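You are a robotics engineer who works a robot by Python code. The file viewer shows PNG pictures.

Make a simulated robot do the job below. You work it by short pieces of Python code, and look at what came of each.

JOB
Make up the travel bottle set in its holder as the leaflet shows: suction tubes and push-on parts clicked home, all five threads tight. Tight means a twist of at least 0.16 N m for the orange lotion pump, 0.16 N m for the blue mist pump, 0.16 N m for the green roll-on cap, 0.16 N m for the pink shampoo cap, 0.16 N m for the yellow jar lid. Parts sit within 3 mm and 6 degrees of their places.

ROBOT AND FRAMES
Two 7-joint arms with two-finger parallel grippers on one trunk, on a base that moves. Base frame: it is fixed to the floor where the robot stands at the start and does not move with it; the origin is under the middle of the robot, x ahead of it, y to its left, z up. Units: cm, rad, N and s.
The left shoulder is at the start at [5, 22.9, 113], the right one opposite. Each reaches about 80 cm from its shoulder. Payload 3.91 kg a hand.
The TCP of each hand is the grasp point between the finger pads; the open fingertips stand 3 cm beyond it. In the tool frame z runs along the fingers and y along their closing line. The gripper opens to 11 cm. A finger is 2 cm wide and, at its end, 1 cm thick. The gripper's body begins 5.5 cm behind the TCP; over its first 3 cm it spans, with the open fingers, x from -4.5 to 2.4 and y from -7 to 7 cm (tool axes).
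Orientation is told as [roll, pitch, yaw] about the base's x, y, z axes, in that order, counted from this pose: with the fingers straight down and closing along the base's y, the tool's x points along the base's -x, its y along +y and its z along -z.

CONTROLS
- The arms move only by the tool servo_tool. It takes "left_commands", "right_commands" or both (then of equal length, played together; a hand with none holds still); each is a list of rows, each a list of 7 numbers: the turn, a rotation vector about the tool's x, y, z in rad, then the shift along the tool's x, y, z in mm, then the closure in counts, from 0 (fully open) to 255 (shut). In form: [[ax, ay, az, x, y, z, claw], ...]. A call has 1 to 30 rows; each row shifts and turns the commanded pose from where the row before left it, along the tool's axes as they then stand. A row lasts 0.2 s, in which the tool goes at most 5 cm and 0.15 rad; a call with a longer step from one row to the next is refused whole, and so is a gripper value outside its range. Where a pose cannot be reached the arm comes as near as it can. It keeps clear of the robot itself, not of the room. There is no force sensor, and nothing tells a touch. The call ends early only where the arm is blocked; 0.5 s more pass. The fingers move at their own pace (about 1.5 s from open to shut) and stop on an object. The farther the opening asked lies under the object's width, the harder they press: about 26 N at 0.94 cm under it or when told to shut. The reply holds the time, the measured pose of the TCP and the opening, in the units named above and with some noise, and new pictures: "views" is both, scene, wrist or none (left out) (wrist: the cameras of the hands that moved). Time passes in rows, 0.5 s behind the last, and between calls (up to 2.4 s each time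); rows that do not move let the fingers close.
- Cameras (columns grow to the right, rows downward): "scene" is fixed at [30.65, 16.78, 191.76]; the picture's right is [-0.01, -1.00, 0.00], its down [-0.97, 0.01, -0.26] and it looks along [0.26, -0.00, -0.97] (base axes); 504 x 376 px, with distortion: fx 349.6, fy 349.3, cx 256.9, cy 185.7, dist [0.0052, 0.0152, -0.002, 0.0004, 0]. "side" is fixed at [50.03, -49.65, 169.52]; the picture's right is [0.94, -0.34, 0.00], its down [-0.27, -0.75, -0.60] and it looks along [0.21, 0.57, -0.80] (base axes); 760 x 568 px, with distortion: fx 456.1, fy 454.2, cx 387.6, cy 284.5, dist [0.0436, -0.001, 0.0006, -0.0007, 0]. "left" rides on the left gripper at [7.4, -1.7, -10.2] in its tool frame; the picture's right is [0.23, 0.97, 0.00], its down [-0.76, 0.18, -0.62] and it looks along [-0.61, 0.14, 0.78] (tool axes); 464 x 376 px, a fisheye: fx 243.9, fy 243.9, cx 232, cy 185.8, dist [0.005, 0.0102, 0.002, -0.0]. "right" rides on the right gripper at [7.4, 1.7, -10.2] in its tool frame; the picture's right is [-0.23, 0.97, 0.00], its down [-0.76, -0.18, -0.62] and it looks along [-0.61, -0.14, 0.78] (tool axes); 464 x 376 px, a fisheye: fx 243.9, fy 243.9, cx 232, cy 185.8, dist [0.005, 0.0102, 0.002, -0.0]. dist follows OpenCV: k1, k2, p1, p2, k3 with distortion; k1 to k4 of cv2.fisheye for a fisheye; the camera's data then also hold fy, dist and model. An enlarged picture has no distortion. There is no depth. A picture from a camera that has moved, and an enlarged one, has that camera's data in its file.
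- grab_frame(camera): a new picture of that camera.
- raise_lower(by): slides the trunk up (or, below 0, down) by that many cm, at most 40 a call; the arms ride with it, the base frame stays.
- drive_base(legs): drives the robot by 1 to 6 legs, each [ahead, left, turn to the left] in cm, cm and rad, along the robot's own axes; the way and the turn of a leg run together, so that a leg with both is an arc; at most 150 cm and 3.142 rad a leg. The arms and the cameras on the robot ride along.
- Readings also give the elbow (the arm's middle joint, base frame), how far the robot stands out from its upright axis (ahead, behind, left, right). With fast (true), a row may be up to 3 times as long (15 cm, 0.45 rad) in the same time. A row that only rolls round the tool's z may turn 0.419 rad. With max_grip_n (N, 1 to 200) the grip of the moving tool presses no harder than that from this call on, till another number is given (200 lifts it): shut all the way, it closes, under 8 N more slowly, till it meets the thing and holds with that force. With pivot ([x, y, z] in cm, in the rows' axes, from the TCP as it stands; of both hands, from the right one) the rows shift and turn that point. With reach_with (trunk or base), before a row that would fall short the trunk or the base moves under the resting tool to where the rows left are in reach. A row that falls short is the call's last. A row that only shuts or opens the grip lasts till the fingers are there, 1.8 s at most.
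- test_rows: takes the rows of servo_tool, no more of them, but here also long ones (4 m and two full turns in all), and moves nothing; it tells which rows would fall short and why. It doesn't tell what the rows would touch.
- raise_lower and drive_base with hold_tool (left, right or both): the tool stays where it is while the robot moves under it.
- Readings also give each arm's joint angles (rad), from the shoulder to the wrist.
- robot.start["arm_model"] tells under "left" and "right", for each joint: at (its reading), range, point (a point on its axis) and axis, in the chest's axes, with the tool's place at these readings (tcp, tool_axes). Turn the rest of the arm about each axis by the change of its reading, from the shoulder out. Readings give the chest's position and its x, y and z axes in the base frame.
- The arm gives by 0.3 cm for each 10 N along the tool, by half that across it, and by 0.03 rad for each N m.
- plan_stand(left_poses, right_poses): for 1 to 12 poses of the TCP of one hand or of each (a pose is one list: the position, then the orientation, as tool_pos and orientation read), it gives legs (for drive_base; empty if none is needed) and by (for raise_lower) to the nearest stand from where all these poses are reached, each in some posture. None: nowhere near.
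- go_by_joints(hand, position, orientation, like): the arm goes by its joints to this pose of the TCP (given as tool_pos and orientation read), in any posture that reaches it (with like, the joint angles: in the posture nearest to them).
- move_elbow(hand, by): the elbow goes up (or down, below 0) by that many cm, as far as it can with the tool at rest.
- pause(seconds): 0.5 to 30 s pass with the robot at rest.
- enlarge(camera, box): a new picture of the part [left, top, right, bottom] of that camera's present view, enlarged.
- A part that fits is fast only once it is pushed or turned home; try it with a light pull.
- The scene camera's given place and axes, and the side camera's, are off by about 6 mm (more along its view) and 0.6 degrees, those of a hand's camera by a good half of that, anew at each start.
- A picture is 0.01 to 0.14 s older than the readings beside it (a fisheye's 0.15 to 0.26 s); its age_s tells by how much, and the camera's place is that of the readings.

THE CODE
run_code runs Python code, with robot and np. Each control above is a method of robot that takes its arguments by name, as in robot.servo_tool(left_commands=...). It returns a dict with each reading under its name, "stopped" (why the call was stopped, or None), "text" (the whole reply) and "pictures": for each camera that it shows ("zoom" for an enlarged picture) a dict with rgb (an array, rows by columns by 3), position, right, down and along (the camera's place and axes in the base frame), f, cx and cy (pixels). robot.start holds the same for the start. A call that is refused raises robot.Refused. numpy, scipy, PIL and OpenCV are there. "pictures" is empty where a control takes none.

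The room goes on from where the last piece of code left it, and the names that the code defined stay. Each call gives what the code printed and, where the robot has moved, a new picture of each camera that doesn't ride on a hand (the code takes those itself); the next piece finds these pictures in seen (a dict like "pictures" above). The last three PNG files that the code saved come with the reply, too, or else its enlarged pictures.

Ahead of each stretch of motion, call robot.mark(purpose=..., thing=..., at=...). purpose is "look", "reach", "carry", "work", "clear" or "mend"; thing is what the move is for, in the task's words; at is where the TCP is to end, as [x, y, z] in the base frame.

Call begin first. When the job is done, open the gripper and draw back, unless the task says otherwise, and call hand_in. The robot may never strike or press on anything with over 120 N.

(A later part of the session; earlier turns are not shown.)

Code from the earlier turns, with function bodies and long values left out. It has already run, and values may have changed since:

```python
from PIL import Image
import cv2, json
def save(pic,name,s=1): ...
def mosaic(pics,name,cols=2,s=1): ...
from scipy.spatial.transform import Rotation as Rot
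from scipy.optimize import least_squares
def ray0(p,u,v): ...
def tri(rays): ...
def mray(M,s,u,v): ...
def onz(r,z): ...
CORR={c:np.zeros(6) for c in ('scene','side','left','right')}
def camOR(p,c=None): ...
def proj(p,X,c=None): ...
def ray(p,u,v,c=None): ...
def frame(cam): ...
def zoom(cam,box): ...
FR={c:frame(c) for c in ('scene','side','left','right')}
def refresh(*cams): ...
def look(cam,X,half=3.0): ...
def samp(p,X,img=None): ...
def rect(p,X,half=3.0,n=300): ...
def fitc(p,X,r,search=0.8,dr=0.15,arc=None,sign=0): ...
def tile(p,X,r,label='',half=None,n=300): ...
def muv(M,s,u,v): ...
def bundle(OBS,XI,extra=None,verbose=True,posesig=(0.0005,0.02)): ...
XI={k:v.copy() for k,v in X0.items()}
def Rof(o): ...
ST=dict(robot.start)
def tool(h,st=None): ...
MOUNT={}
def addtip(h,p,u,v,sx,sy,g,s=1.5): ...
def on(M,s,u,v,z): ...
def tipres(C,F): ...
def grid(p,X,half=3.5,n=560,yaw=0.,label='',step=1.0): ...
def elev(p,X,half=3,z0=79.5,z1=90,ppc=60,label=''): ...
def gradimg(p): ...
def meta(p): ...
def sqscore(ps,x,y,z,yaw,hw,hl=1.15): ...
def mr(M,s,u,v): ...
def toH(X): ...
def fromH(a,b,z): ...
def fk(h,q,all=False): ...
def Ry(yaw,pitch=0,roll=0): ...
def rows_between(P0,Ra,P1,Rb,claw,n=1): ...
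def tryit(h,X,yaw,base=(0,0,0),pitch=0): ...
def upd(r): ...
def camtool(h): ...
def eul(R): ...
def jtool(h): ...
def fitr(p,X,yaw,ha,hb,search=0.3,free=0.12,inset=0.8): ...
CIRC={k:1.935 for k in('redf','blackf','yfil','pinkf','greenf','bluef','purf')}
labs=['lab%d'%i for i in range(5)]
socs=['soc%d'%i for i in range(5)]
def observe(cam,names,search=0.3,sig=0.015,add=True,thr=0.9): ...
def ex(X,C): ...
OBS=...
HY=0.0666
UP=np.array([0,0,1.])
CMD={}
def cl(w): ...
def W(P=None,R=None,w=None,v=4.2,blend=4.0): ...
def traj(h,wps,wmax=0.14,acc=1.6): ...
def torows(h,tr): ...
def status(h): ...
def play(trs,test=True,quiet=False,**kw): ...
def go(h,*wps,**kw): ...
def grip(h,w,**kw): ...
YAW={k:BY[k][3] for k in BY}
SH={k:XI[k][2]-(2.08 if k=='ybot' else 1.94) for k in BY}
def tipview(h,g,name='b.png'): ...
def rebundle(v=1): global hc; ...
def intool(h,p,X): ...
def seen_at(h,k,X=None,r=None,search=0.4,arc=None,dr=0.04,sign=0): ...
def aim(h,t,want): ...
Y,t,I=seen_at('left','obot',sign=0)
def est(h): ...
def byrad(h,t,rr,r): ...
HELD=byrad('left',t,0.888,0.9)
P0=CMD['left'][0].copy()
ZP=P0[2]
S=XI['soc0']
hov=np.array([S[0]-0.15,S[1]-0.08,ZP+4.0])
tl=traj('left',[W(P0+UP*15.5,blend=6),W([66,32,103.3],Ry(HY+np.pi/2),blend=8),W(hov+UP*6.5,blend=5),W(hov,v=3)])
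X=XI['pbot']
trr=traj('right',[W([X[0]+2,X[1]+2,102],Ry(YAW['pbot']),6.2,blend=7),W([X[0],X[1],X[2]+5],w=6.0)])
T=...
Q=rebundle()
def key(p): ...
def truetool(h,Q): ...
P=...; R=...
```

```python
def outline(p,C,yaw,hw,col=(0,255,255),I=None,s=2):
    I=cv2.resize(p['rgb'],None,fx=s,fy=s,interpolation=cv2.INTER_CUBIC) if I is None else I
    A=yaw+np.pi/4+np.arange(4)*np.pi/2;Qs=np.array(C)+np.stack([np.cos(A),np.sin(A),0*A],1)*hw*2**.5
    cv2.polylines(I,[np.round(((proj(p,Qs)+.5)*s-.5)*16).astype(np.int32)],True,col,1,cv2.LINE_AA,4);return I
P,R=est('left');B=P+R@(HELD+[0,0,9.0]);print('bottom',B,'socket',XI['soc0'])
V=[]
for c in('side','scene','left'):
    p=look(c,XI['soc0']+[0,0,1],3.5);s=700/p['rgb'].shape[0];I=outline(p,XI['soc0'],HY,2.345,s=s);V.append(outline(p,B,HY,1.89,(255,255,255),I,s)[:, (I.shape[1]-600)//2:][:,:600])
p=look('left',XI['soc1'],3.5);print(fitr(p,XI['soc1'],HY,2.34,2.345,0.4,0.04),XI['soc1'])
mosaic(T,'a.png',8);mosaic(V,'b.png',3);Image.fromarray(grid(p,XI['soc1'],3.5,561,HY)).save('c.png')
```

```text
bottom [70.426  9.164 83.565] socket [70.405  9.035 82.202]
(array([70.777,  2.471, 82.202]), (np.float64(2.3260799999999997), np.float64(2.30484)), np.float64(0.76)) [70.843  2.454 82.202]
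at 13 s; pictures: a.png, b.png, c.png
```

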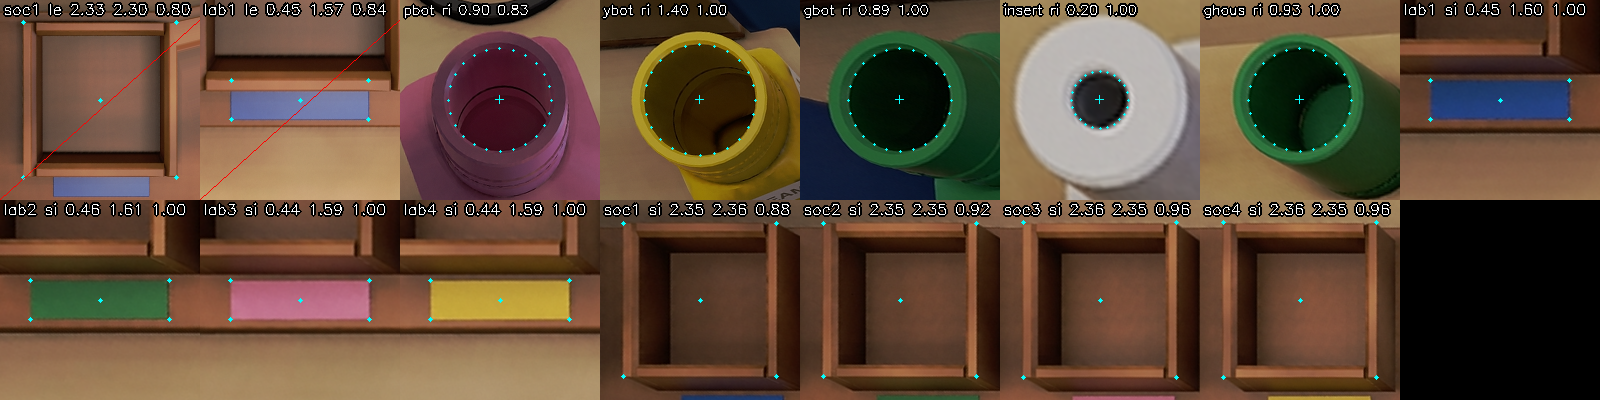

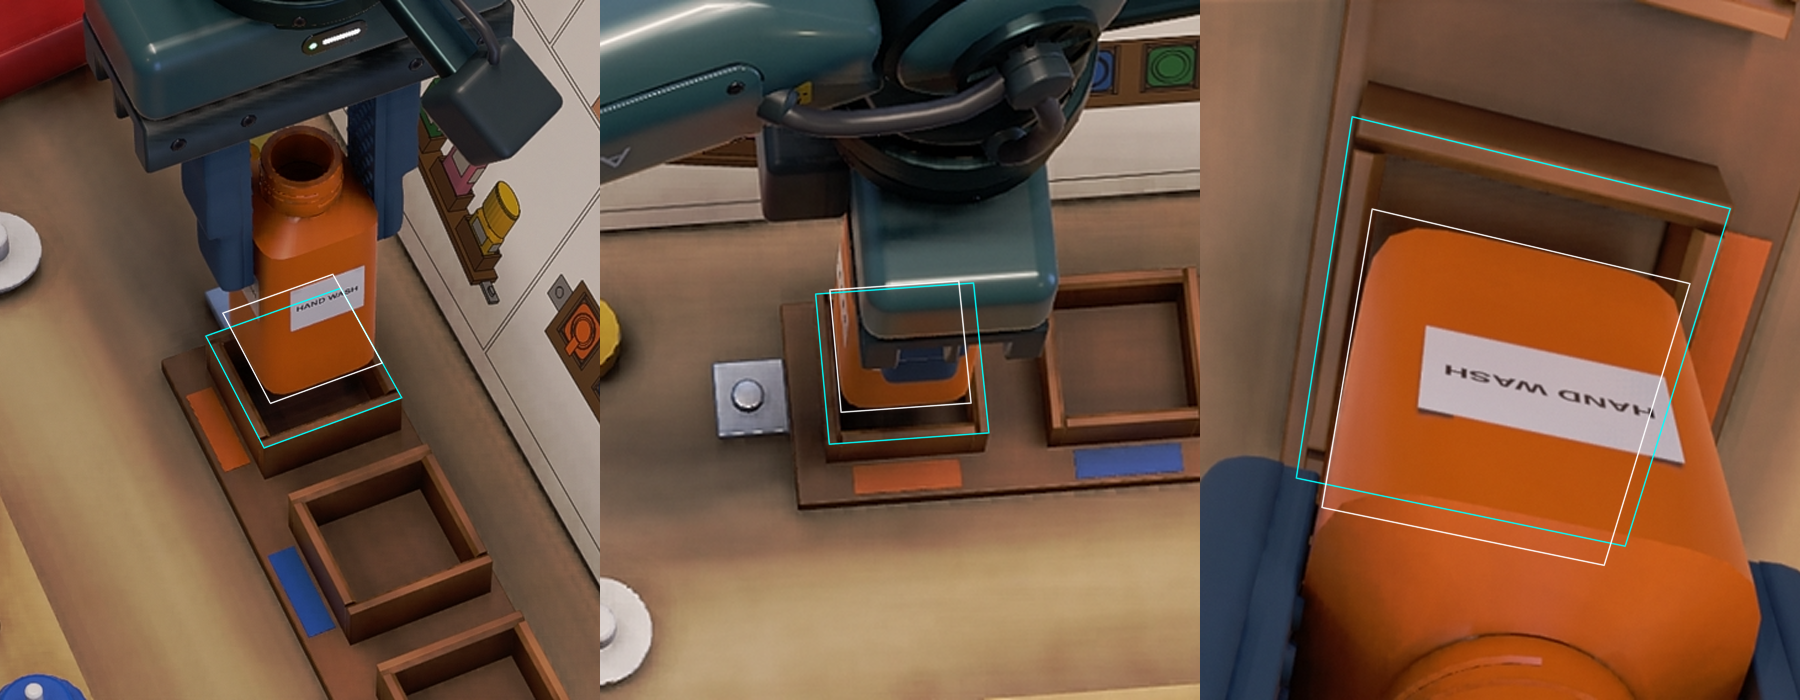

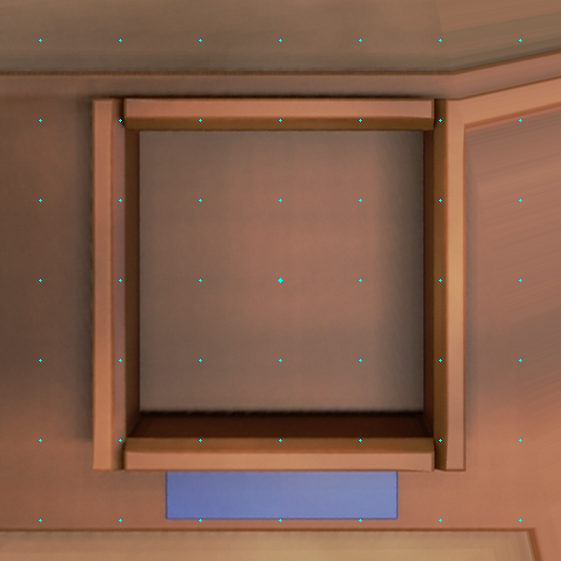

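```python
P=CMD['left'][0]+[-0.02,-0.11,0];P[2]=88.55
go('left',W(P+UP*2.3,Ry(HY+np.pi/2-0.002),v=1.0,blend=0.5),W(P,v=0.8))
P,R=est('left');B=P+R@(HELD+[0,0,9.0]);print('bottom',B,'socket',XI['soc0'])
Y,t,I=seen_at('left','obot',X=P+R@HELD)
mosaic([look('side',XI['soc0']+[0,0,3],4)],'a.png',1)
```

```text
left cmd [70.27  8.83 88.55] [0.    0.    1.635] read-cmd [ 0.1   0.06 -0.08] cam-cmd [ 0.12  0.07 -0.08] fk-cmd [0.1  0.18 0.03] rot mrad [ 7. -1.  5.] open 3.75 q [1.398, 0.51, -1.522, 1.742, -1.728, 1.569, -0.276] chest [25.85, 0.03, 112.91]
bottom [70.383  8.989 80.436] socket [70.405  9.035 82.202]
obot world [70.406  8.84  89.436] tool [ 0.057 -0.008 -0.963] r 0.894 inl 1.00
at 14 s; pictures: scene, side, a.png
```

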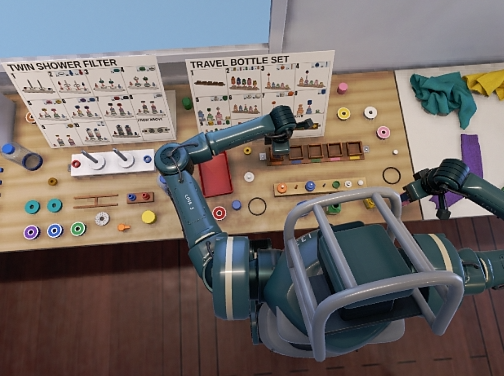

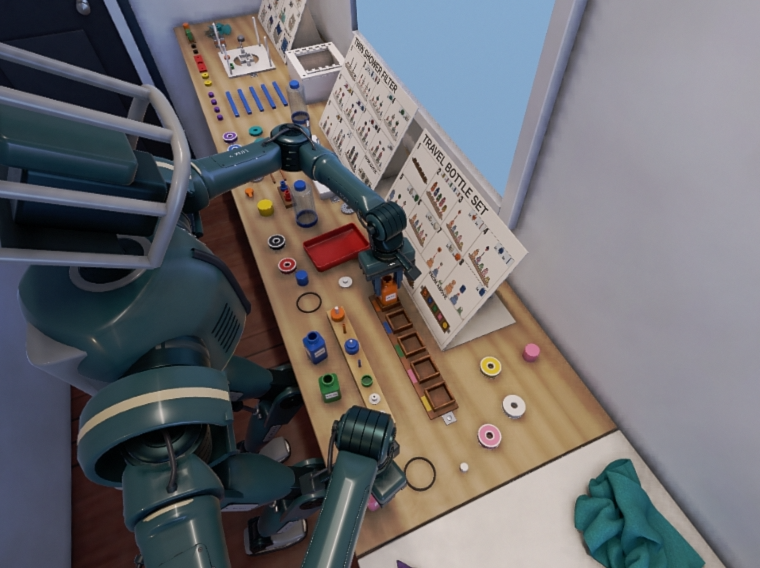

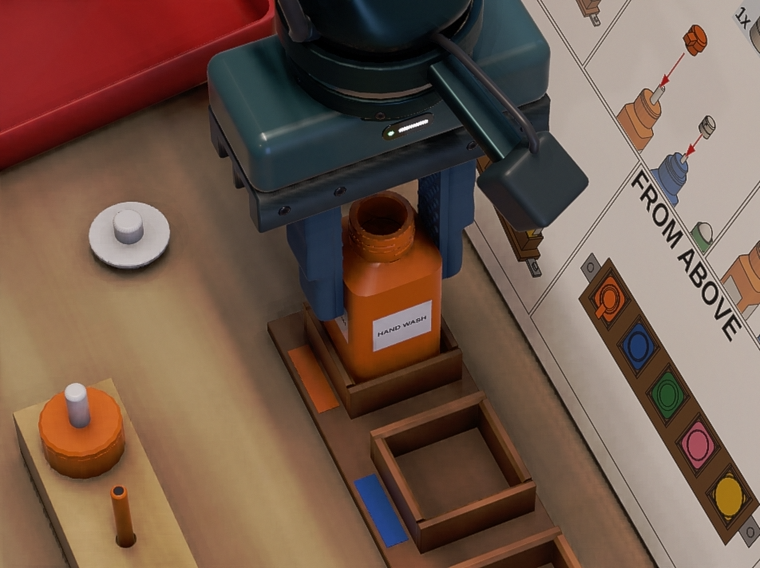

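```python
robot.mark(purpose='clear',thing='orange bottle',at=[48,57,100])
grip('left',5.2,quiet=True)
P0=CMD['left'][0].copy()
go('left',W(P0+UP*13,blend=6),W([60,30,101.5],blend=8),W([48,57,100],Ry(1.6),4.4))
GONE={'obot'}
XI['obot_in']=XI['soc0']*[1,1,0]+[0,0,XI['obot'][2]+0.7];CIRC['obot_in']=0.9
T=observe('side',['obot_in'])+observe('scene',['obot_in'])
X,e=tri([ray(o[1],*o[2]) for o in OBS if o[0]=='obot_in']);print('orange mouth',X,e,'socket',XI['soc0'],'was',XI['obot'])
P,R=truetool('right',Q);Pe,Re=est('right');print('true-cmd',P-CMD['right'][0],eul(R),'est-cmd',Pe-CMD['right'][0],eul(Re))
Y,t,I=seen_at('right','pbot');mosaic(T+[I],'a.png',3)
```

```text
left cmd [ 48.  57. 100.] [0.  0.  1.6] read-cmd [-0.03  0.19 -0.02] cam-cmd [ 0.03  0.08 -0.02] fk-cmd [-0.09  0.2   0.03] rot mrad [-5. -4.  6.] open 4.49 q [1.531, 2.025, -1.351, 1.897, -1.491, 1.737, -1.658] chest [25.75, 0.07, 112.94]
orange mouth [70.366  9.008 89.327] [0.002908857023623436, 0.0029088570236443763] socket [70.405  9.035 82.202] was [59.479 64.655 88.753]
true-cmd [0.005 0.028 0.052] [-0.002 -0.003  0.353] est-cmd [-0.047  0.04   0.092] [-0.002 -0.003  0.353]
pbot world [ 53.659 -30.181  88.347] tool [0.048 0.026 5.007] r 0.896 inl 0.85
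at 19 s; pictures: scene, side, a.png
```

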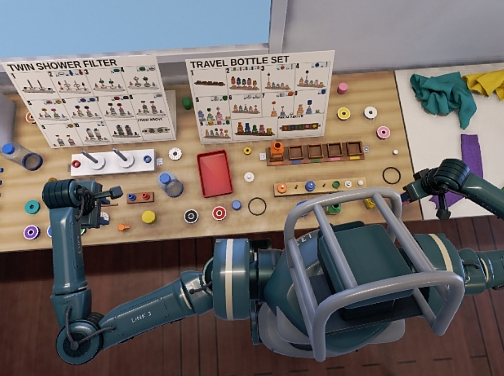

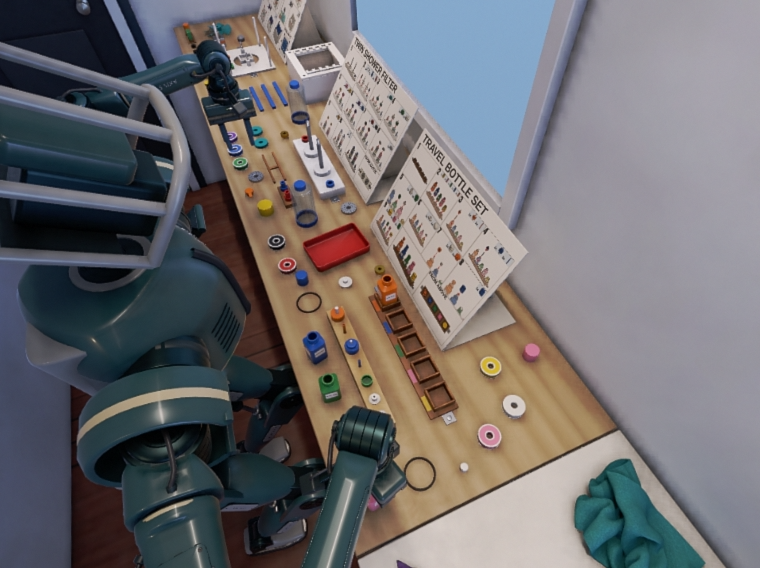

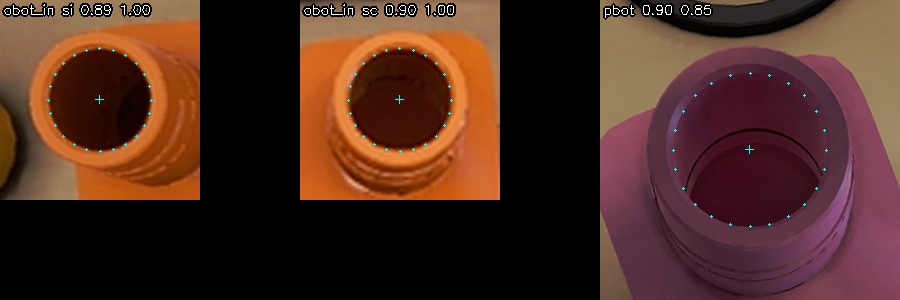

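```python
XI['obot_in']=X
def held_meas(h,k,r,guess,arc=None,dr=0.04,search=0.35,sign=0):
    P,R=camtool(h);X=P+R@np.array(guess,float);p=look(h,X,r+0.9);Y,rr,inl,_=fitc(p,X,r,search,dr,arc,sign);t=intool(h,p,Y);tb=byrad(h,t,rr,r)
    print(k,'in hand',t,'by radius',tb,'r %.3f inl %.2f'%(rr,inl));return t,tb,tile(p,Y,rr,k+' %.3f %.2f'%(rr,inl),None,300)
robot.mark(purpose='reach',thing='pink bottle',at=[XI['pbot'][0],XI['pbot'][1],SH['pbot']+1])
P=aim('right',t,[0,0,-0.94]);print(P)
go('right',W(P+UP*3.5,Ry(YAW['pbot']-0.003),5.4,v=3),W(P,None,5.0,v=2),quiet=True)
grip('right',2.8)
t,HELD,I=held_meas('right','pbot',0.9,[0,0,-0.94]);ZP=est('right')[0][2]
assert abs(ST['right_opening']-3.76)<0.1
P0=CMD['right'][0].copy();S=XI['soc3']
robot.mark(purpose='carry',thing='pink bottle',at=[S[0],S[1],ZP+0.6])
hov=np.array([S[0],S[1],ZP+3.9])-Ry(HY)@(HELD*[1,0,0])
go('right',W(P0+UP*8.5,blend=4),W(hov+UP*4.6,Ry(HY-0.003),blend=4),W(hov,v=3))
mosaic([I,FR['right']],'a.png',2,2)
```

```text
[ 53.671 -30.25   87.37 ]
right cmd [ 53.67 -30.25  87.37] [0.    0.    0.346] read-cmd [-0.07 -0.06  0.09] cam-cmd [-0.2   0.15  0.04] fk-cmd [-0.14  0.06  0.03] rot mrad [ 1.  0. -2.] open 3.76 q [1.199, 1.487, -1.477, 2.44, -1.805, 1.417, -2.512] chest [25.75, 0.07, 112.94]
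pbot in hand [-0.202 -0.03  -0.94 ] by radius [-0.158 -0.02  -0.993] r 0.905 inl 0.98
right cmd [ 71.56 -10.72  91.32] [0.    0.    0.064] read-cmd [-0.18  0.02  0.05] cam-cmd [-0.15 -0.03 -0.02] fk-cmd [-0.08 -0.08  0.11] rot mrad [ 4.  4. -2.] open 3.73 q [1.374, 0.559, -1.408, 1.737, -1.723, 1.651, -2.042] chest [25.8, 0.04, 113.26]
at 25 s; pictures: scene, side, a.png
```

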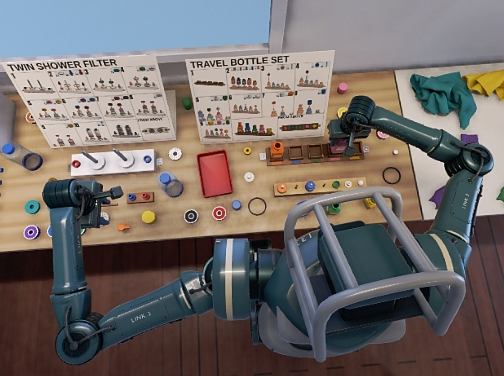

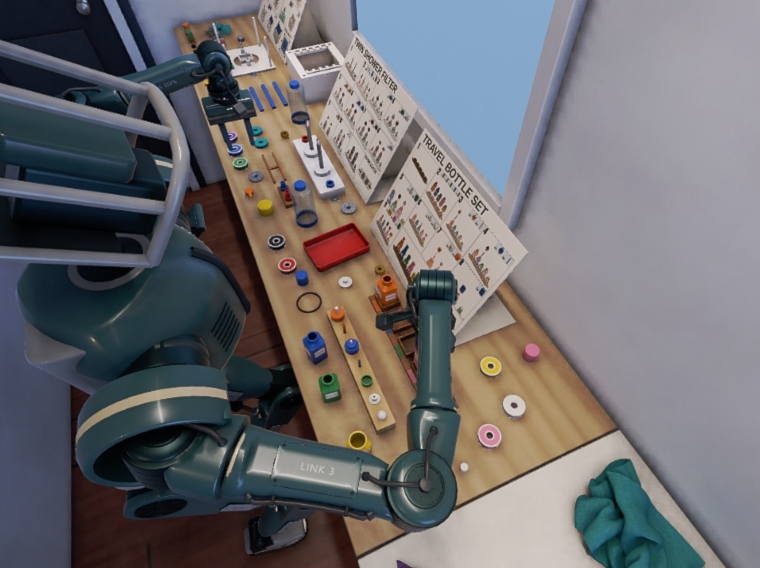

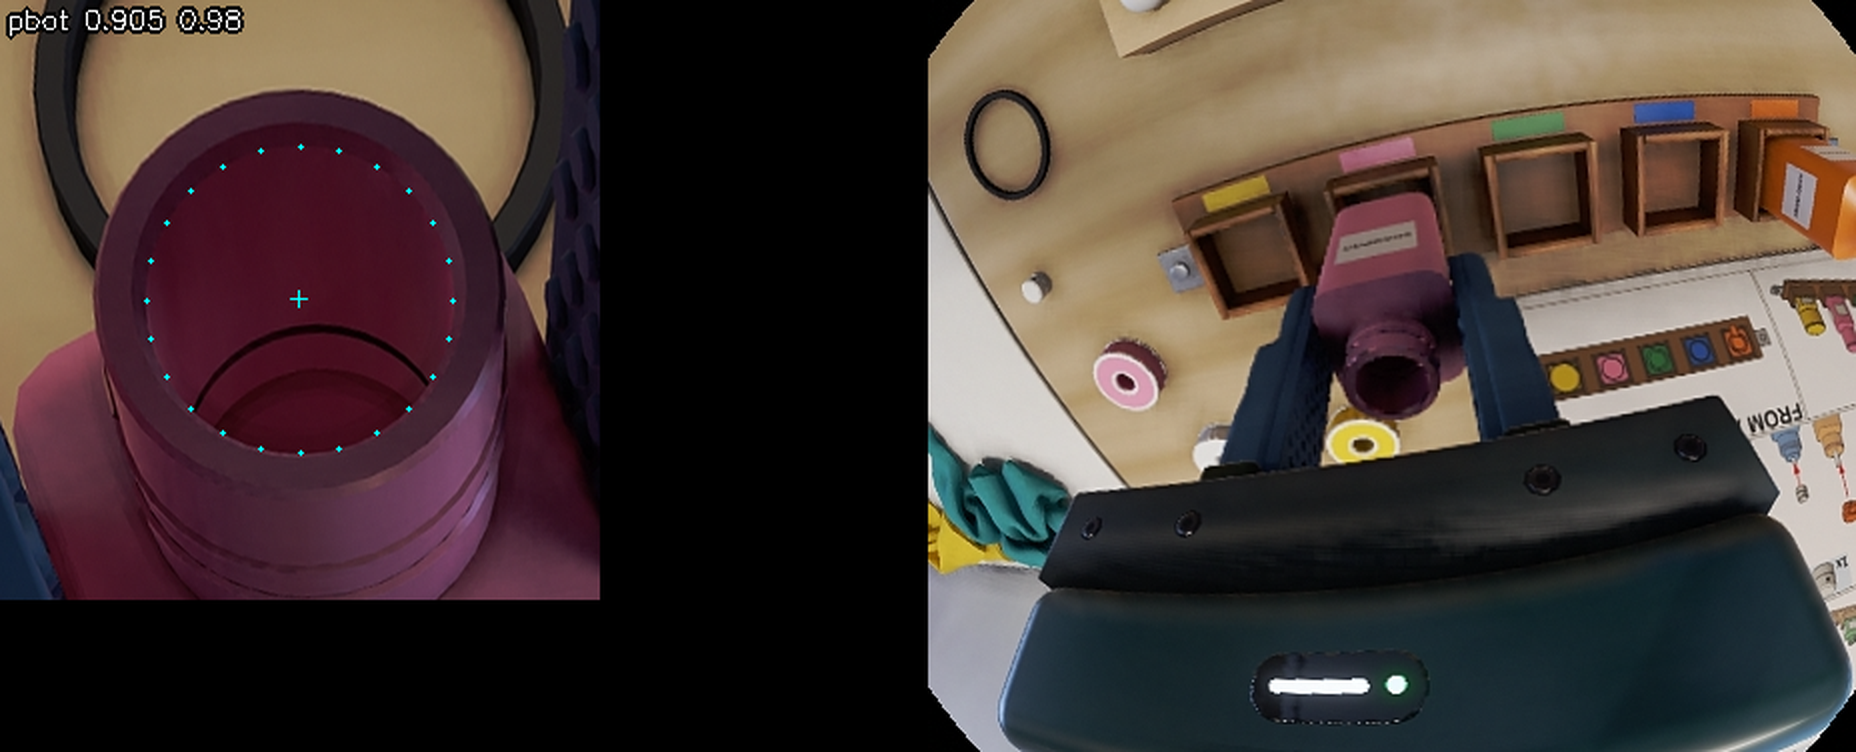

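```python
def locate(h,names,add=True,thr=0.8,search=0.35):
    refresh(h)
    T,out=observe(h,names,search,add=False,thr=thr);ob=list(out.values())
    if add: OBS.extend(ob)
    def f(q):
        r=[]
        for k,p,uv,s in ob:
            o,d=ray(p,*uv,CORR[h]+q);r+=list(np.cross(d,XI[k]-o)/s)
        return np.array(r+list(q/([0.0012]*3+[0.08]*3)))
    s=least_squares(f,np.zeros(6),loss='soft_l1',f_scale=2.,x_scale=[.001]*3+[.05]*3)
    P,R=truetool(h,{key(FR[h]):s.x});Pe,Re=est(h)
    print('located by',list(out),'res',np.linalg.norm(s.fun[:-6].reshape(-1,3),axis=1).round(1),'true-cmd',P-CMD[h][0],'est-cmd',Pe-CMD[h][0],'rot',(Rot.from_matrix(R@CMD[h][1].T).as_rotvec()*1000).round(1))
    return P,R,T
ZT=XI['lab2'][2]-0.02-0.58
def lower_bottle(h,k,i,names):
    P,R,T=locate(h,names);Hh=XI[k][2]-ZT;B=P+R@(HELD+[0,0,Hh]);S=XI['soc%d'%i];print('bottom',B,'socket',S)
    d=np.array([S[0]-B[0],S[1]-B[1],ZT+0.58-0.03-B[2]]);assert np.abs(d[:2]).max()<0.6 and -4<d[2]<-2.5
    Pn=CMD[h][0]+d;Rn=Rot.from_rotvec(-Rot.from_matrix(R@Ry(HY).T).as_rotvec()*[0,0,1]).as_matrix()@CMD[h][1]
    go(h,W(Pn+UP*2.3,Rn,v=1.0,blend=0.5),W(Pn,v=0.9))
    return T
T=lower_bottle('right','pbot',3,labs+['pinkf'])
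t,tb,I=held_meas('right','pbot',0.9,HELD)
mosaic(T,'a.png',6);save(FR['right'],'b.png',2)
```

```text
located by ['lab0', 'lab3', 'lab4', 'pinkf'] res [0.1 0.2 0.3 0.4] true-cmd [-0.055 -0.07  -0.12 ] est-cmd [-0.122 -0.044  0.061] rot [2.9 3.9 0.6]
bottom [ 71.636 -10.776  83.714] socket [ 71.72  -10.708  82.202]
right cmd [ 71.65 -10.65  88.03] [0.    0.    0.066] read-cmd [-0.07 -0.01  0.07] cam-cmd [-0.1  -0.02 -0.03] fk-cmd [-0.07 -0.05  0.11] rot mrad [ 4.  4. -4.] open 3.73 q [1.323, 0.552, -1.443, 1.714, -1.775, 1.595, -2.056] chest [25.8, 0.04, 113.26]
pbot in hand [-0.166 -0.019 -0.993] by radius [-0.198 -0.026 -0.954] r 0.896 inl 0.77
at 26 s; pictures: scene, side, a.png, b.png
```

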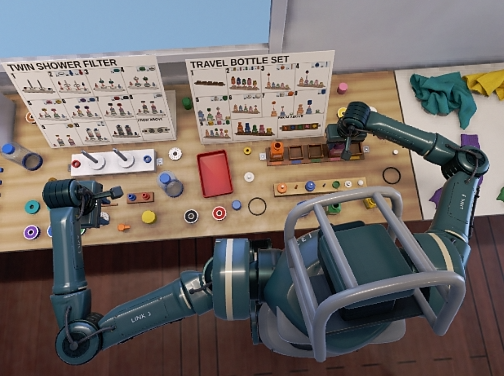

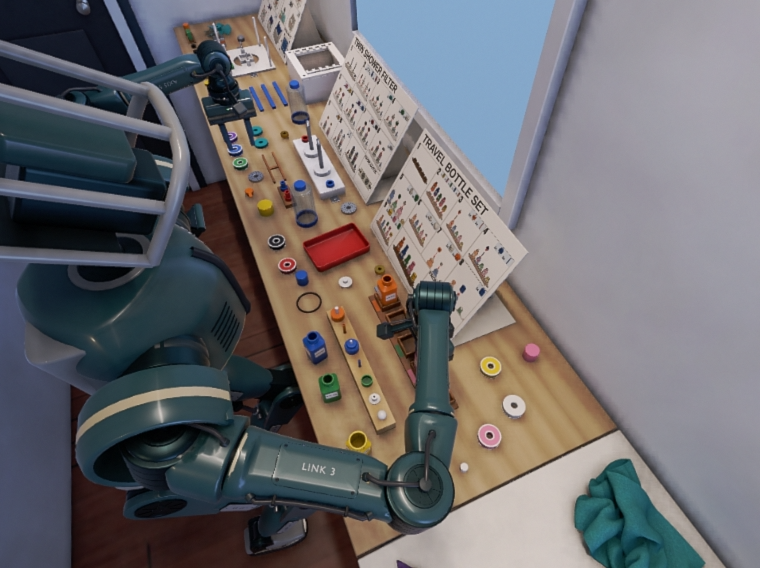

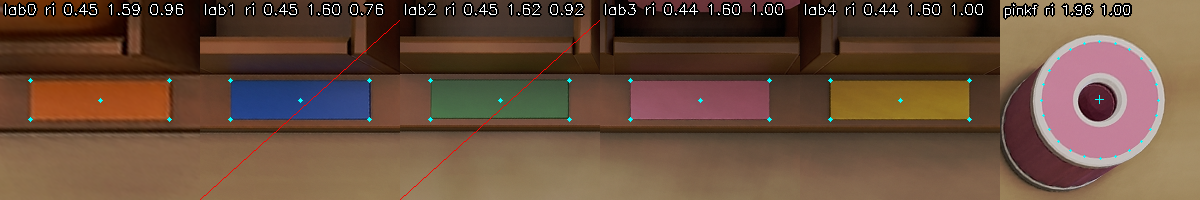

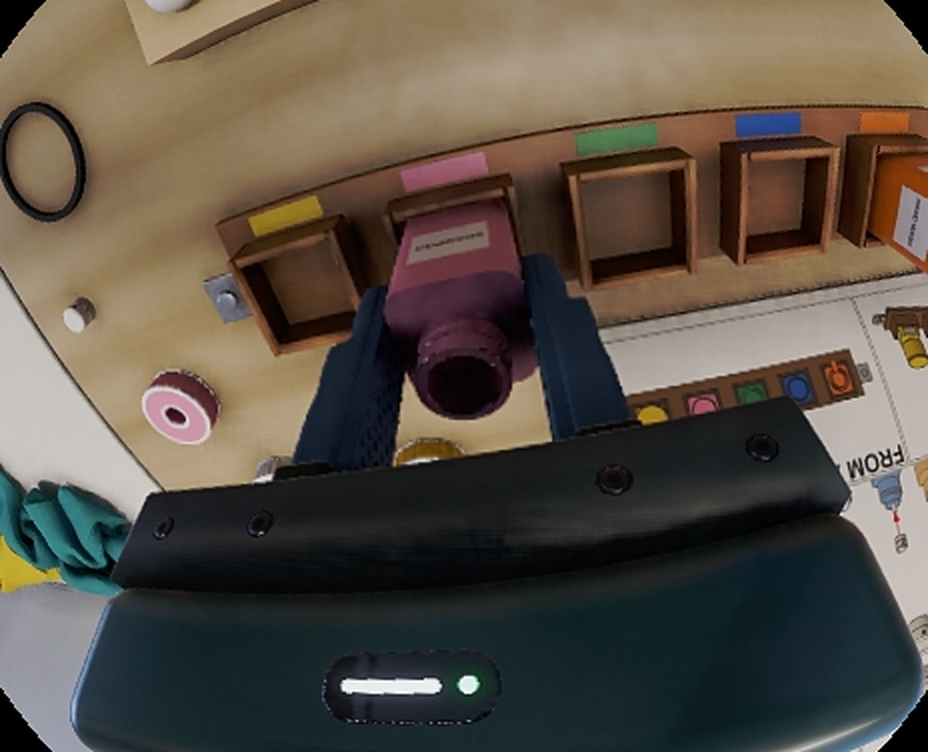

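```python
def pick_bottle(h,k,name,zt,r,lift0):
    X=XI[k];P0=CMD[h][0].copy()
    robot.mark(purpose='reach',thing=name,at=[X[0],X[1],X[2]+zt])
    hov=np.array([X[0]+0.08,X[1],X[2]+5.0])
    top=max(P0[2]+lift0,hov[2]+2.0)
    go(h,W([P0[0],P0[1],top],blend=3),W([hov[0],hov[1],max(hov[2]+3,top-2)],Ry(YAW[k]),6.0,blend=3),W(hov,v=3))
    Y,t,I0=seen_at(h,k)
    assert np.abs(t[:2]).max()<0.6
    P=aim(h,t,[0,0,zt])
    go(h,W(P+UP*3.2,None,5.4,v=3),W(P,None,5.0,v=2),quiet=True)
    grip(h,2.8)
    t,tb,I=held_meas(h,k,r,[0,0,zt])
    assert abs(ST[h+'_opening']-3.76)<0.12
    return (t+tb)/2,[I0,I]
def carry_bottle(h,name,i,lift):
    P0=CMD[h][0].copy();S=XI['soc%d'%i]
    robot.mark(purpose='carry',thing=name,at=[S[0],S[1],P0[2]+0.6])
    hov=np.array([S[0]+0.07,S[1]+0.05,P0[2]+3.9])-Ry(HY)@(HELD*[1,0,0])
    go(h,W(P0+UP*lift,blend=3.5),W([hov[0],hov[1],P0[2]+lift],Ry(HY),blend=3.5),W(hov,v=3))
robot.mark(purpose='clear',thing='pink bottle',at=list(CMD['right'][0]+UP*8))
grip('right',5.0,quiet=True)
HELD,T=pick_bottle('right','ybot','yellow jar',-0.05,1.4,8.0)
carry_bottle('right','yellow jar',4,8.5)
mosaic(T,'a.png',3);save(FR['right'],'b.png',2)
```

```text
right cmd [ 53.84 -21.28  89.95] [0.    0.    0.377] read-cmd [-0.12 -0.15  0.04] cam-cmd [-0.1   0.01 -0.19] fk-cmd [-0.12 -0.03  0.04] rot mrad [ 1. -1.  0.] open 6.03 q [1.255, 1.138, -1.421, 2.492, -1.761, 1.592, -2.173] chest [25.76, 0.05, 113.04]
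ybot world [ 53.703 -21.3    84.947] tool [0.051 0.001 4.808] r 1.383 inl 0.94
right cmd [ 53.79 -21.3   85.09] [0.    0.    0.377] read-cmd [-0.06 -0.09  0.03] cam-cmd [-0.13  0.01  0.  ] fk-cmd [-0.19 -0.01  0.13] rot mrad [ 1. -1.  2.] open 3.76 q [1.138, 1.126, -1.503, 2.45, -1.939, 1.508, -2.187] chest [25.76, 0.05, 113.04]
ybot in hand [-0.008  0.017 -0.05 ] by radius [-0.13  -0.012  0.115] r 1.377 inl 0.94
right cmd [ 72.16 -17.24  88.99] [0.    0.    0.067] read-cmd [-0.09  0.01  0.15] cam-cmd [-0.27  0.17 -0.04] fk-cmd [-0.15 -0.02  0.05] rot mrad [ 4. -1.  1.] open 3.76 q [1.335, 0.728, -1.41, 1.768, -1.74, 1.604, -2.185] chest [25.8, 0.01, 112.69]
at 34 s; pictures: scene, side, a.png, b.png
```

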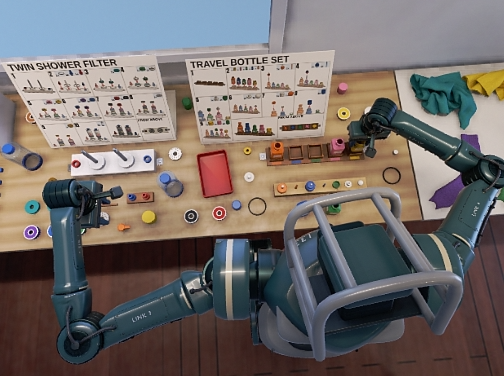

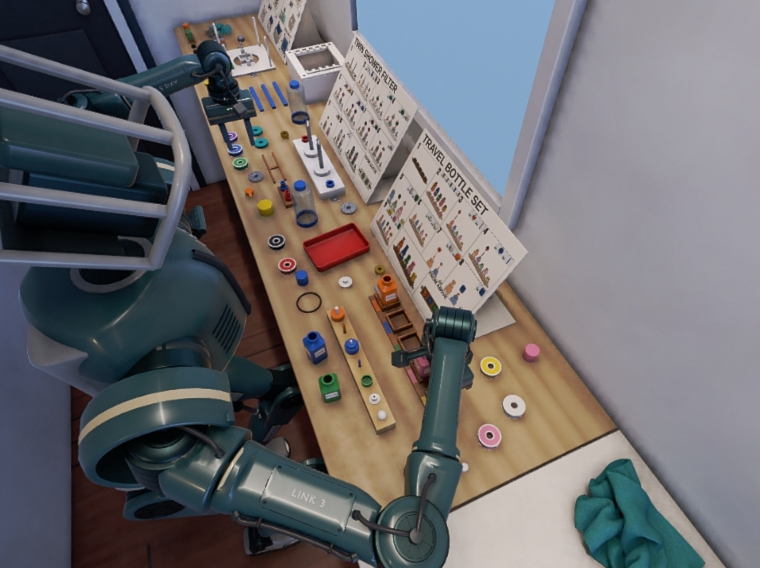

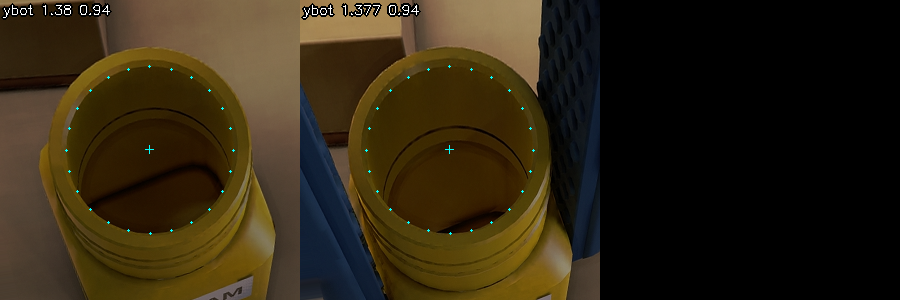

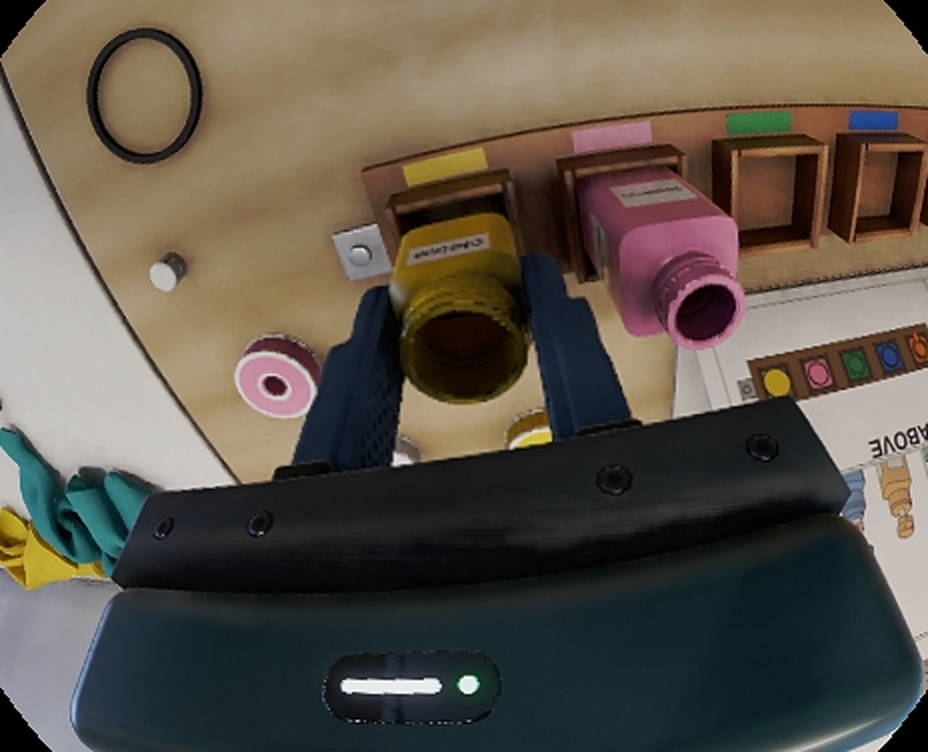

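```python
HELD=np.array([-0.14,0,0.14])
T=lower_bottle('right','ybot',4,labs[1:]+['pinkf'])
t,tb,I=held_meas('right','ybot',1.4,HELD)
P,R=est('right');print('mouth now',P+R@tb)
assert abs((P+R@tb)[2]-(XI['ybot'][2]+0.58))<0.3
A=FR['right']
robot.mark(purpose='clear',thing='yellow jar',at=list(CMD['right'][0]+UP*9))
grip('right',4.8,quiet=True)
def pick_bottle(h,k,name,zt,r,lift0):
    X=XI[k];P0=CMD[h][0].copy()
    robot.mark(purpose='reach',thing=name,at=[X[0],X[1],X[2]+zt])
    hov=np.array([X[0]+0.1,X[1],X[2]+5.0])
    top=max(P0[2]+lift0,hov[2]+2.0)
    go(h,W([P0[0],P0[1],top],blend=2.5),W([hov[0],hov[1],max(hov[2]+3,top-2)],Ry(YAW[k]),6.0,blend=3),W(hov,v=3))
    Y,t,I0=seen_at(h,k)
    assert np.abs(t[:2]).max()<0.6
    P=aim(h,t,[0,0,zt]);P[2]=X[2]+zt-0.05
    go(h,W(P+UP*3.2,None,5.4,v=3),W(P,None,5.0,v=2),quiet=True)
    grip(h,2.8)
    t,tb,I=held_meas(h,k,r,[0,0,zt])
    assert abs(ST[h+'_opening']-3.76)<0.12
    return tb,[I0,I]
HELD,T=pick_bottle('right','gbot','green bottle',-0.94,0.9,9.5)
carry_bottle('right','green bottle',2,9.5)
mosaic(T,'a.png',3);mosaic([A,FR['right']],'b.png',2,2)
```

```text
located by ['lab1', 'lab2', 'lab3', 'lab4', 'pinkf'] res [0.6 0.3 0.9 0.6 0.5] true-cmd [-0.22  -0.002  0.03 ] est-cmd [-0.167  0.036  0.053] rot [2.9 0.3 3.5]
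bottom [ 72.077 -17.221  83.801] socket [ 72.158 -17.289  82.202]
right cmd [ 72.24 -17.31  85.61] [0.    0.    0.063] read-cmd [-0.18 -0.1   0.13] cam-cmd [-0.15  0.07 -0.04] fk-cmd [-0.18 -0.03  0.15] rot mrad [ 1.  0. -3.] open 3.76 q [1.281, 0.721, -1.44, 1.742, -1.792, 1.545, -2.19] chest [25.78, 0.01, 112.7]
ybot in hand [-0.146 -0.019  0.14 ] by radius [-0.16  -0.023  0.159] r 1.397 inl 0.89
mouth now [ 72.227 -17.347  85.545]
right cmd [51.82 -8.56 91.78] [ 0.     0.    -0.062] read-cmd [ 0.03 -0.01  0.02] cam-cmd [-0.    0.22 -0.07] fk-cmd [-0.21  0.01 -0.04] rot mrad [-3.  0. -1.] open 5.95 q [1.335, 0.565, -1.461, 2.414, -1.717, 1.709, -1.248] chest [25.7, -0.05, 113.12]
gbot world [51.715 -8.449 86.784] tool [ 0.106 -0.116  4.929] r 0.887 inl 0.92
right cmd [51.71 -8.66 85.79] [ 0.     0.    -0.062] read-cmd [0.01 0.08 0.18] cam-cmd [0.   0.08 0.21] fk-cmd [-0.17 -0.05  0.18] rot mrad [-1.  1.  1.] open 3.76 q [1.222, 0.588, -1.593, 2.377, -1.927, 1.632, -1.295] chest [25.7, -0.05, 113.12]
gbot in hand [-0.014  0.009 -0.94 ] by radius [-0.107 -0.013 -0.824] r 0.889 inl 0.90
right cmd [71.24 -4.08 89.69] [0.    0.    0.067] read-cmd [-0.02  0.18  0.16] cam-cmd [-0.12  0.09  0.02] fk-cmd [-0.21  0.01  0.05] rot mrad [-3. -1.  2.] open 3.76 q [1.372, 0.361, -1.456, 1.632, -1.754, 1.628, -1.953] chest [25.7, -0.05, 113.12]
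at 43 s; pictures: scene, side, a.png, b.png
```

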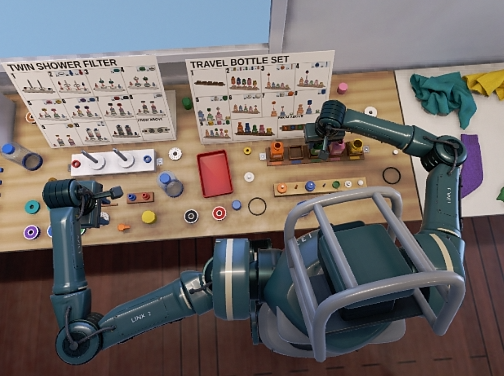

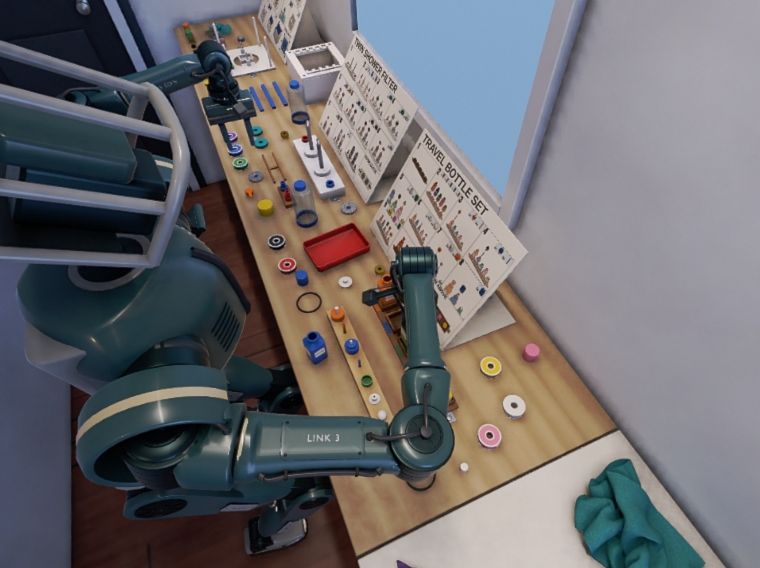

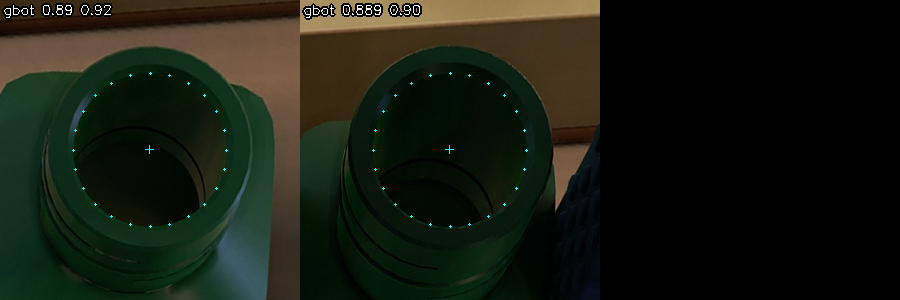

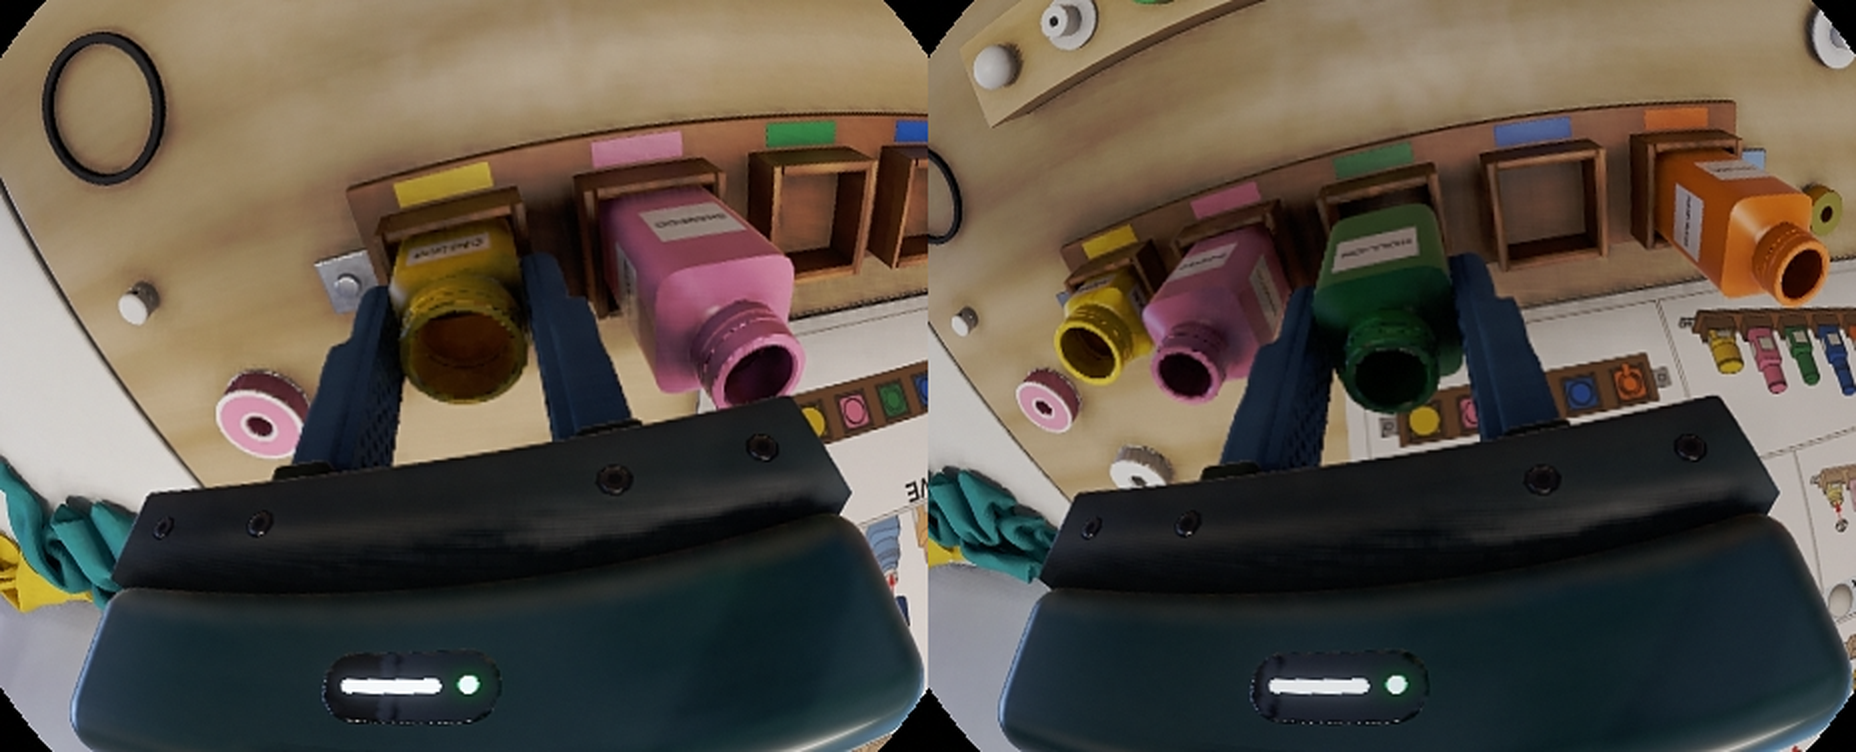

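```python
T=lower_bottle('right','gbot',2,labs+['pinkf'])
t,tb,I=held_meas('right','gbot',0.9,HELD)
P,R=est('right');print('mouth now',P+R@tb)
assert abs((P+R@tb)[2]-(XI['gbot'][2]+0.58))<0.3
A=FR['right']
robot.mark(purpose='clear',thing='green bottle',at=list(CMD['right'][0]+UP*9))
grip('right',4.8,quiet=True)
HELD,T=pick_bottle('right','bbot','blue bottle',-0.94,0.9,9.0)
carry_bottle('right','blue bottle',1,9.8)
mosaic(T,'a.png',3);mosaic([A,FR['right']],'b.png',2,2)
```

```text
located by ['lab0', 'lab3', 'lab4', 'pinkf'] res [0.9 0.5 0.6 0.3] true-cmd [-0.144  0.085  0.305] est-cmd [-0.143  0.072  0.068] rot [-3.9  1.2  4.6]
bottom [71.201 -4.029 83.909] socket [71.281 -4.127 82.202]
right cmd [71.32 -4.18 86.2 ] [0.    0.    0.062] read-cmd [-0.13  0.04  0.26] cam-cmd [-0.05 -0.09  0.3 ] fk-cmd [-0.25 -0.08  0.28] rot mrad [ 1. -1.  1.] open 3.76 q [1.321, 0.363, -1.491, 1.611, -1.803, 1.571, -1.963] chest [25.65, -0.06, 113.13]
gbot in hand [-0.408 -0.052 -0.824] by radius [-0.107  0.018 -1.183] r 0.936 inl 0.35
mouth now [71.26  -4.211 87.665]
Traceback (most recent call last):
  File "code37", line 5, in <module>
    assert abs((P+R@tb)[2]-(XI['gbot'][2]+0.58))<0.3
           ^^^^^^^^^^^^^^^^^^^^^^^^^^^^^^^^^^^^^^^^^
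AssertionError
at 44 s; pictures: scene, side, 475_zoom.png, 476_zoom.png, 480_zoom.png
```

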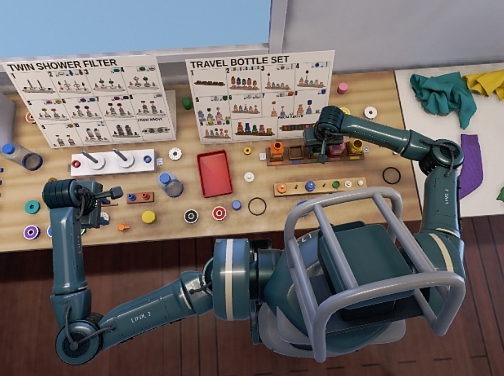

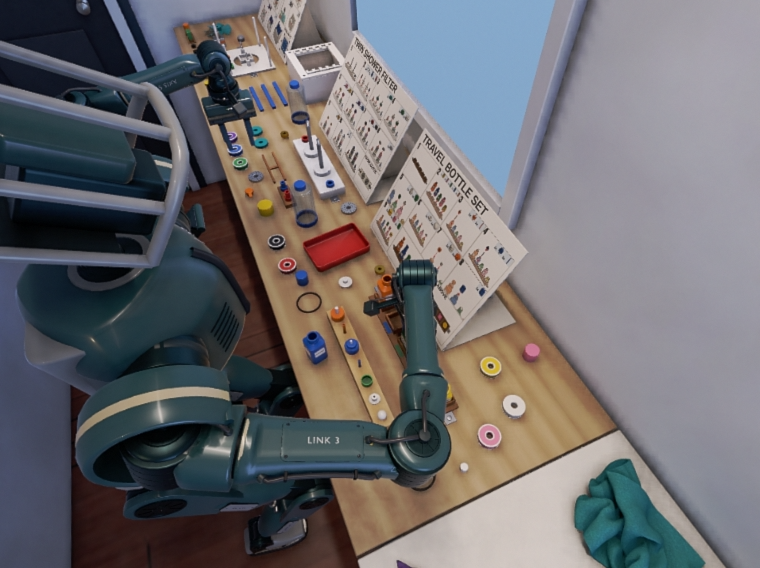

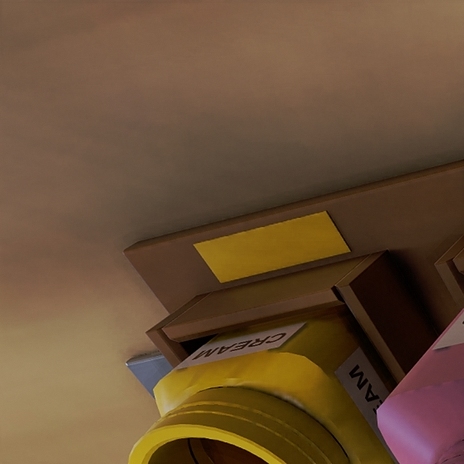

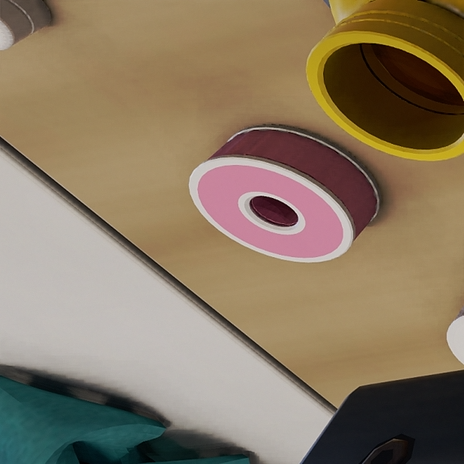

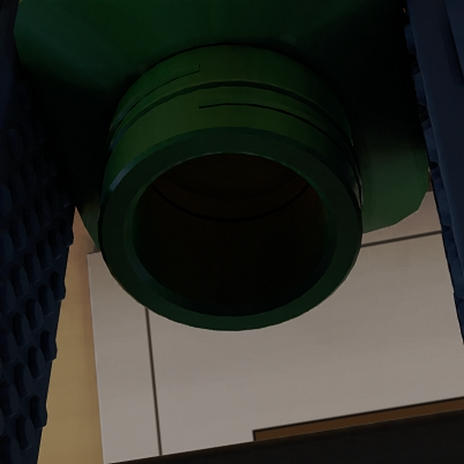

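```python
_rect=rect
def rect(p,X,half=3.0,n=300):
    I=_rect(p,X,half,n).astype(np.float32);m=np.percentile(I.max(-1),60)
    g=1.0 if m>110 else max(0.45,np.log(110/255)/np.log(max(m,5)/255))
    return (255*(I/255)**g).astype(np.uint8)
t,tb,I=held_meas('right','gbot',0.9,HELD,dr=0.015,search=0.15)
P,R=est('right');print('mouth now',P+R@tb)
assert abs((P+R@tb)[2]-(XI['gbot'][2]+0.58))<0.3
A=FR['right']
robot.mark(purpose='clear',thing='green bottle',at=list(CMD['right'][0]+UP*9))
grip('right',4.8,quiet=True)
HELD,T=pick_bottle('right','bbot','blue bottle',-0.94,0.9,9.0)
carry_bottle('right','blue bottle',1,9.8)
mosaic(T+[I],'a.png',3);mosaic([A,FR['right']],'b.png',2,2)
```

```text
gbot in hand [-0.106 -0.013 -0.824] by radius [-0.103 -0.012 -0.828] r 0.900 inl 0.97
mouth now [71.257 -4.241 87.311]
right cmd [51.34  1.14 92.96] [0.    0.    0.315] read-cmd [-0.17  0.14 -0.03] cam-cmd [-0.15  0.18 -0.02] fk-cmd [-0.09 -0.01  0.11] rot mrad [-2.  6. -2.] open 5.97 q [1.456, 0.201, -1.524, 2.187, -1.646, 1.656, -1.471] chest [25.79, -0.0, 113.13]
bbot world [51.248  1.341 87.958] tool [-0.085 -0.003  4.983] r 0.897 inl 0.95
right cmd [51.42  1.16 86.97] [0.    0.    0.315] read-cmd [-0.03 -0.05  0.07] cam-cmd [-0.04  0.06  0.08] fk-cmd [-0.06 -0.01  0.26] rot mrad [-3.  4. -3.] open 3.75 q [1.361, 0.211, -1.658, 2.154, -1.808, 1.576, -1.501] chest [25.79, -0.0, 113.13]
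bbot in hand [ 0.123 -0.019 -0.939] by radius [ 0.543  0.084 -1.471] r 0.956 inl 0.83
right cmd [71.46  2.54 90.87] [0.    0.    0.067] read-cmd [0.11 0.08 0.05] cam-cmd [-0.04  0.12  0.01] fk-cmd [-0.04 -0.01  0.14] rot mrad [-2. -2. -4.] open 3.75 q [1.456, 0.162, -1.522, 1.468, -1.689, 1.592, -1.902] chest [25.79, -0.0, 113.13]
at 52 s; pictures: scene, side, a.png, b.png
```

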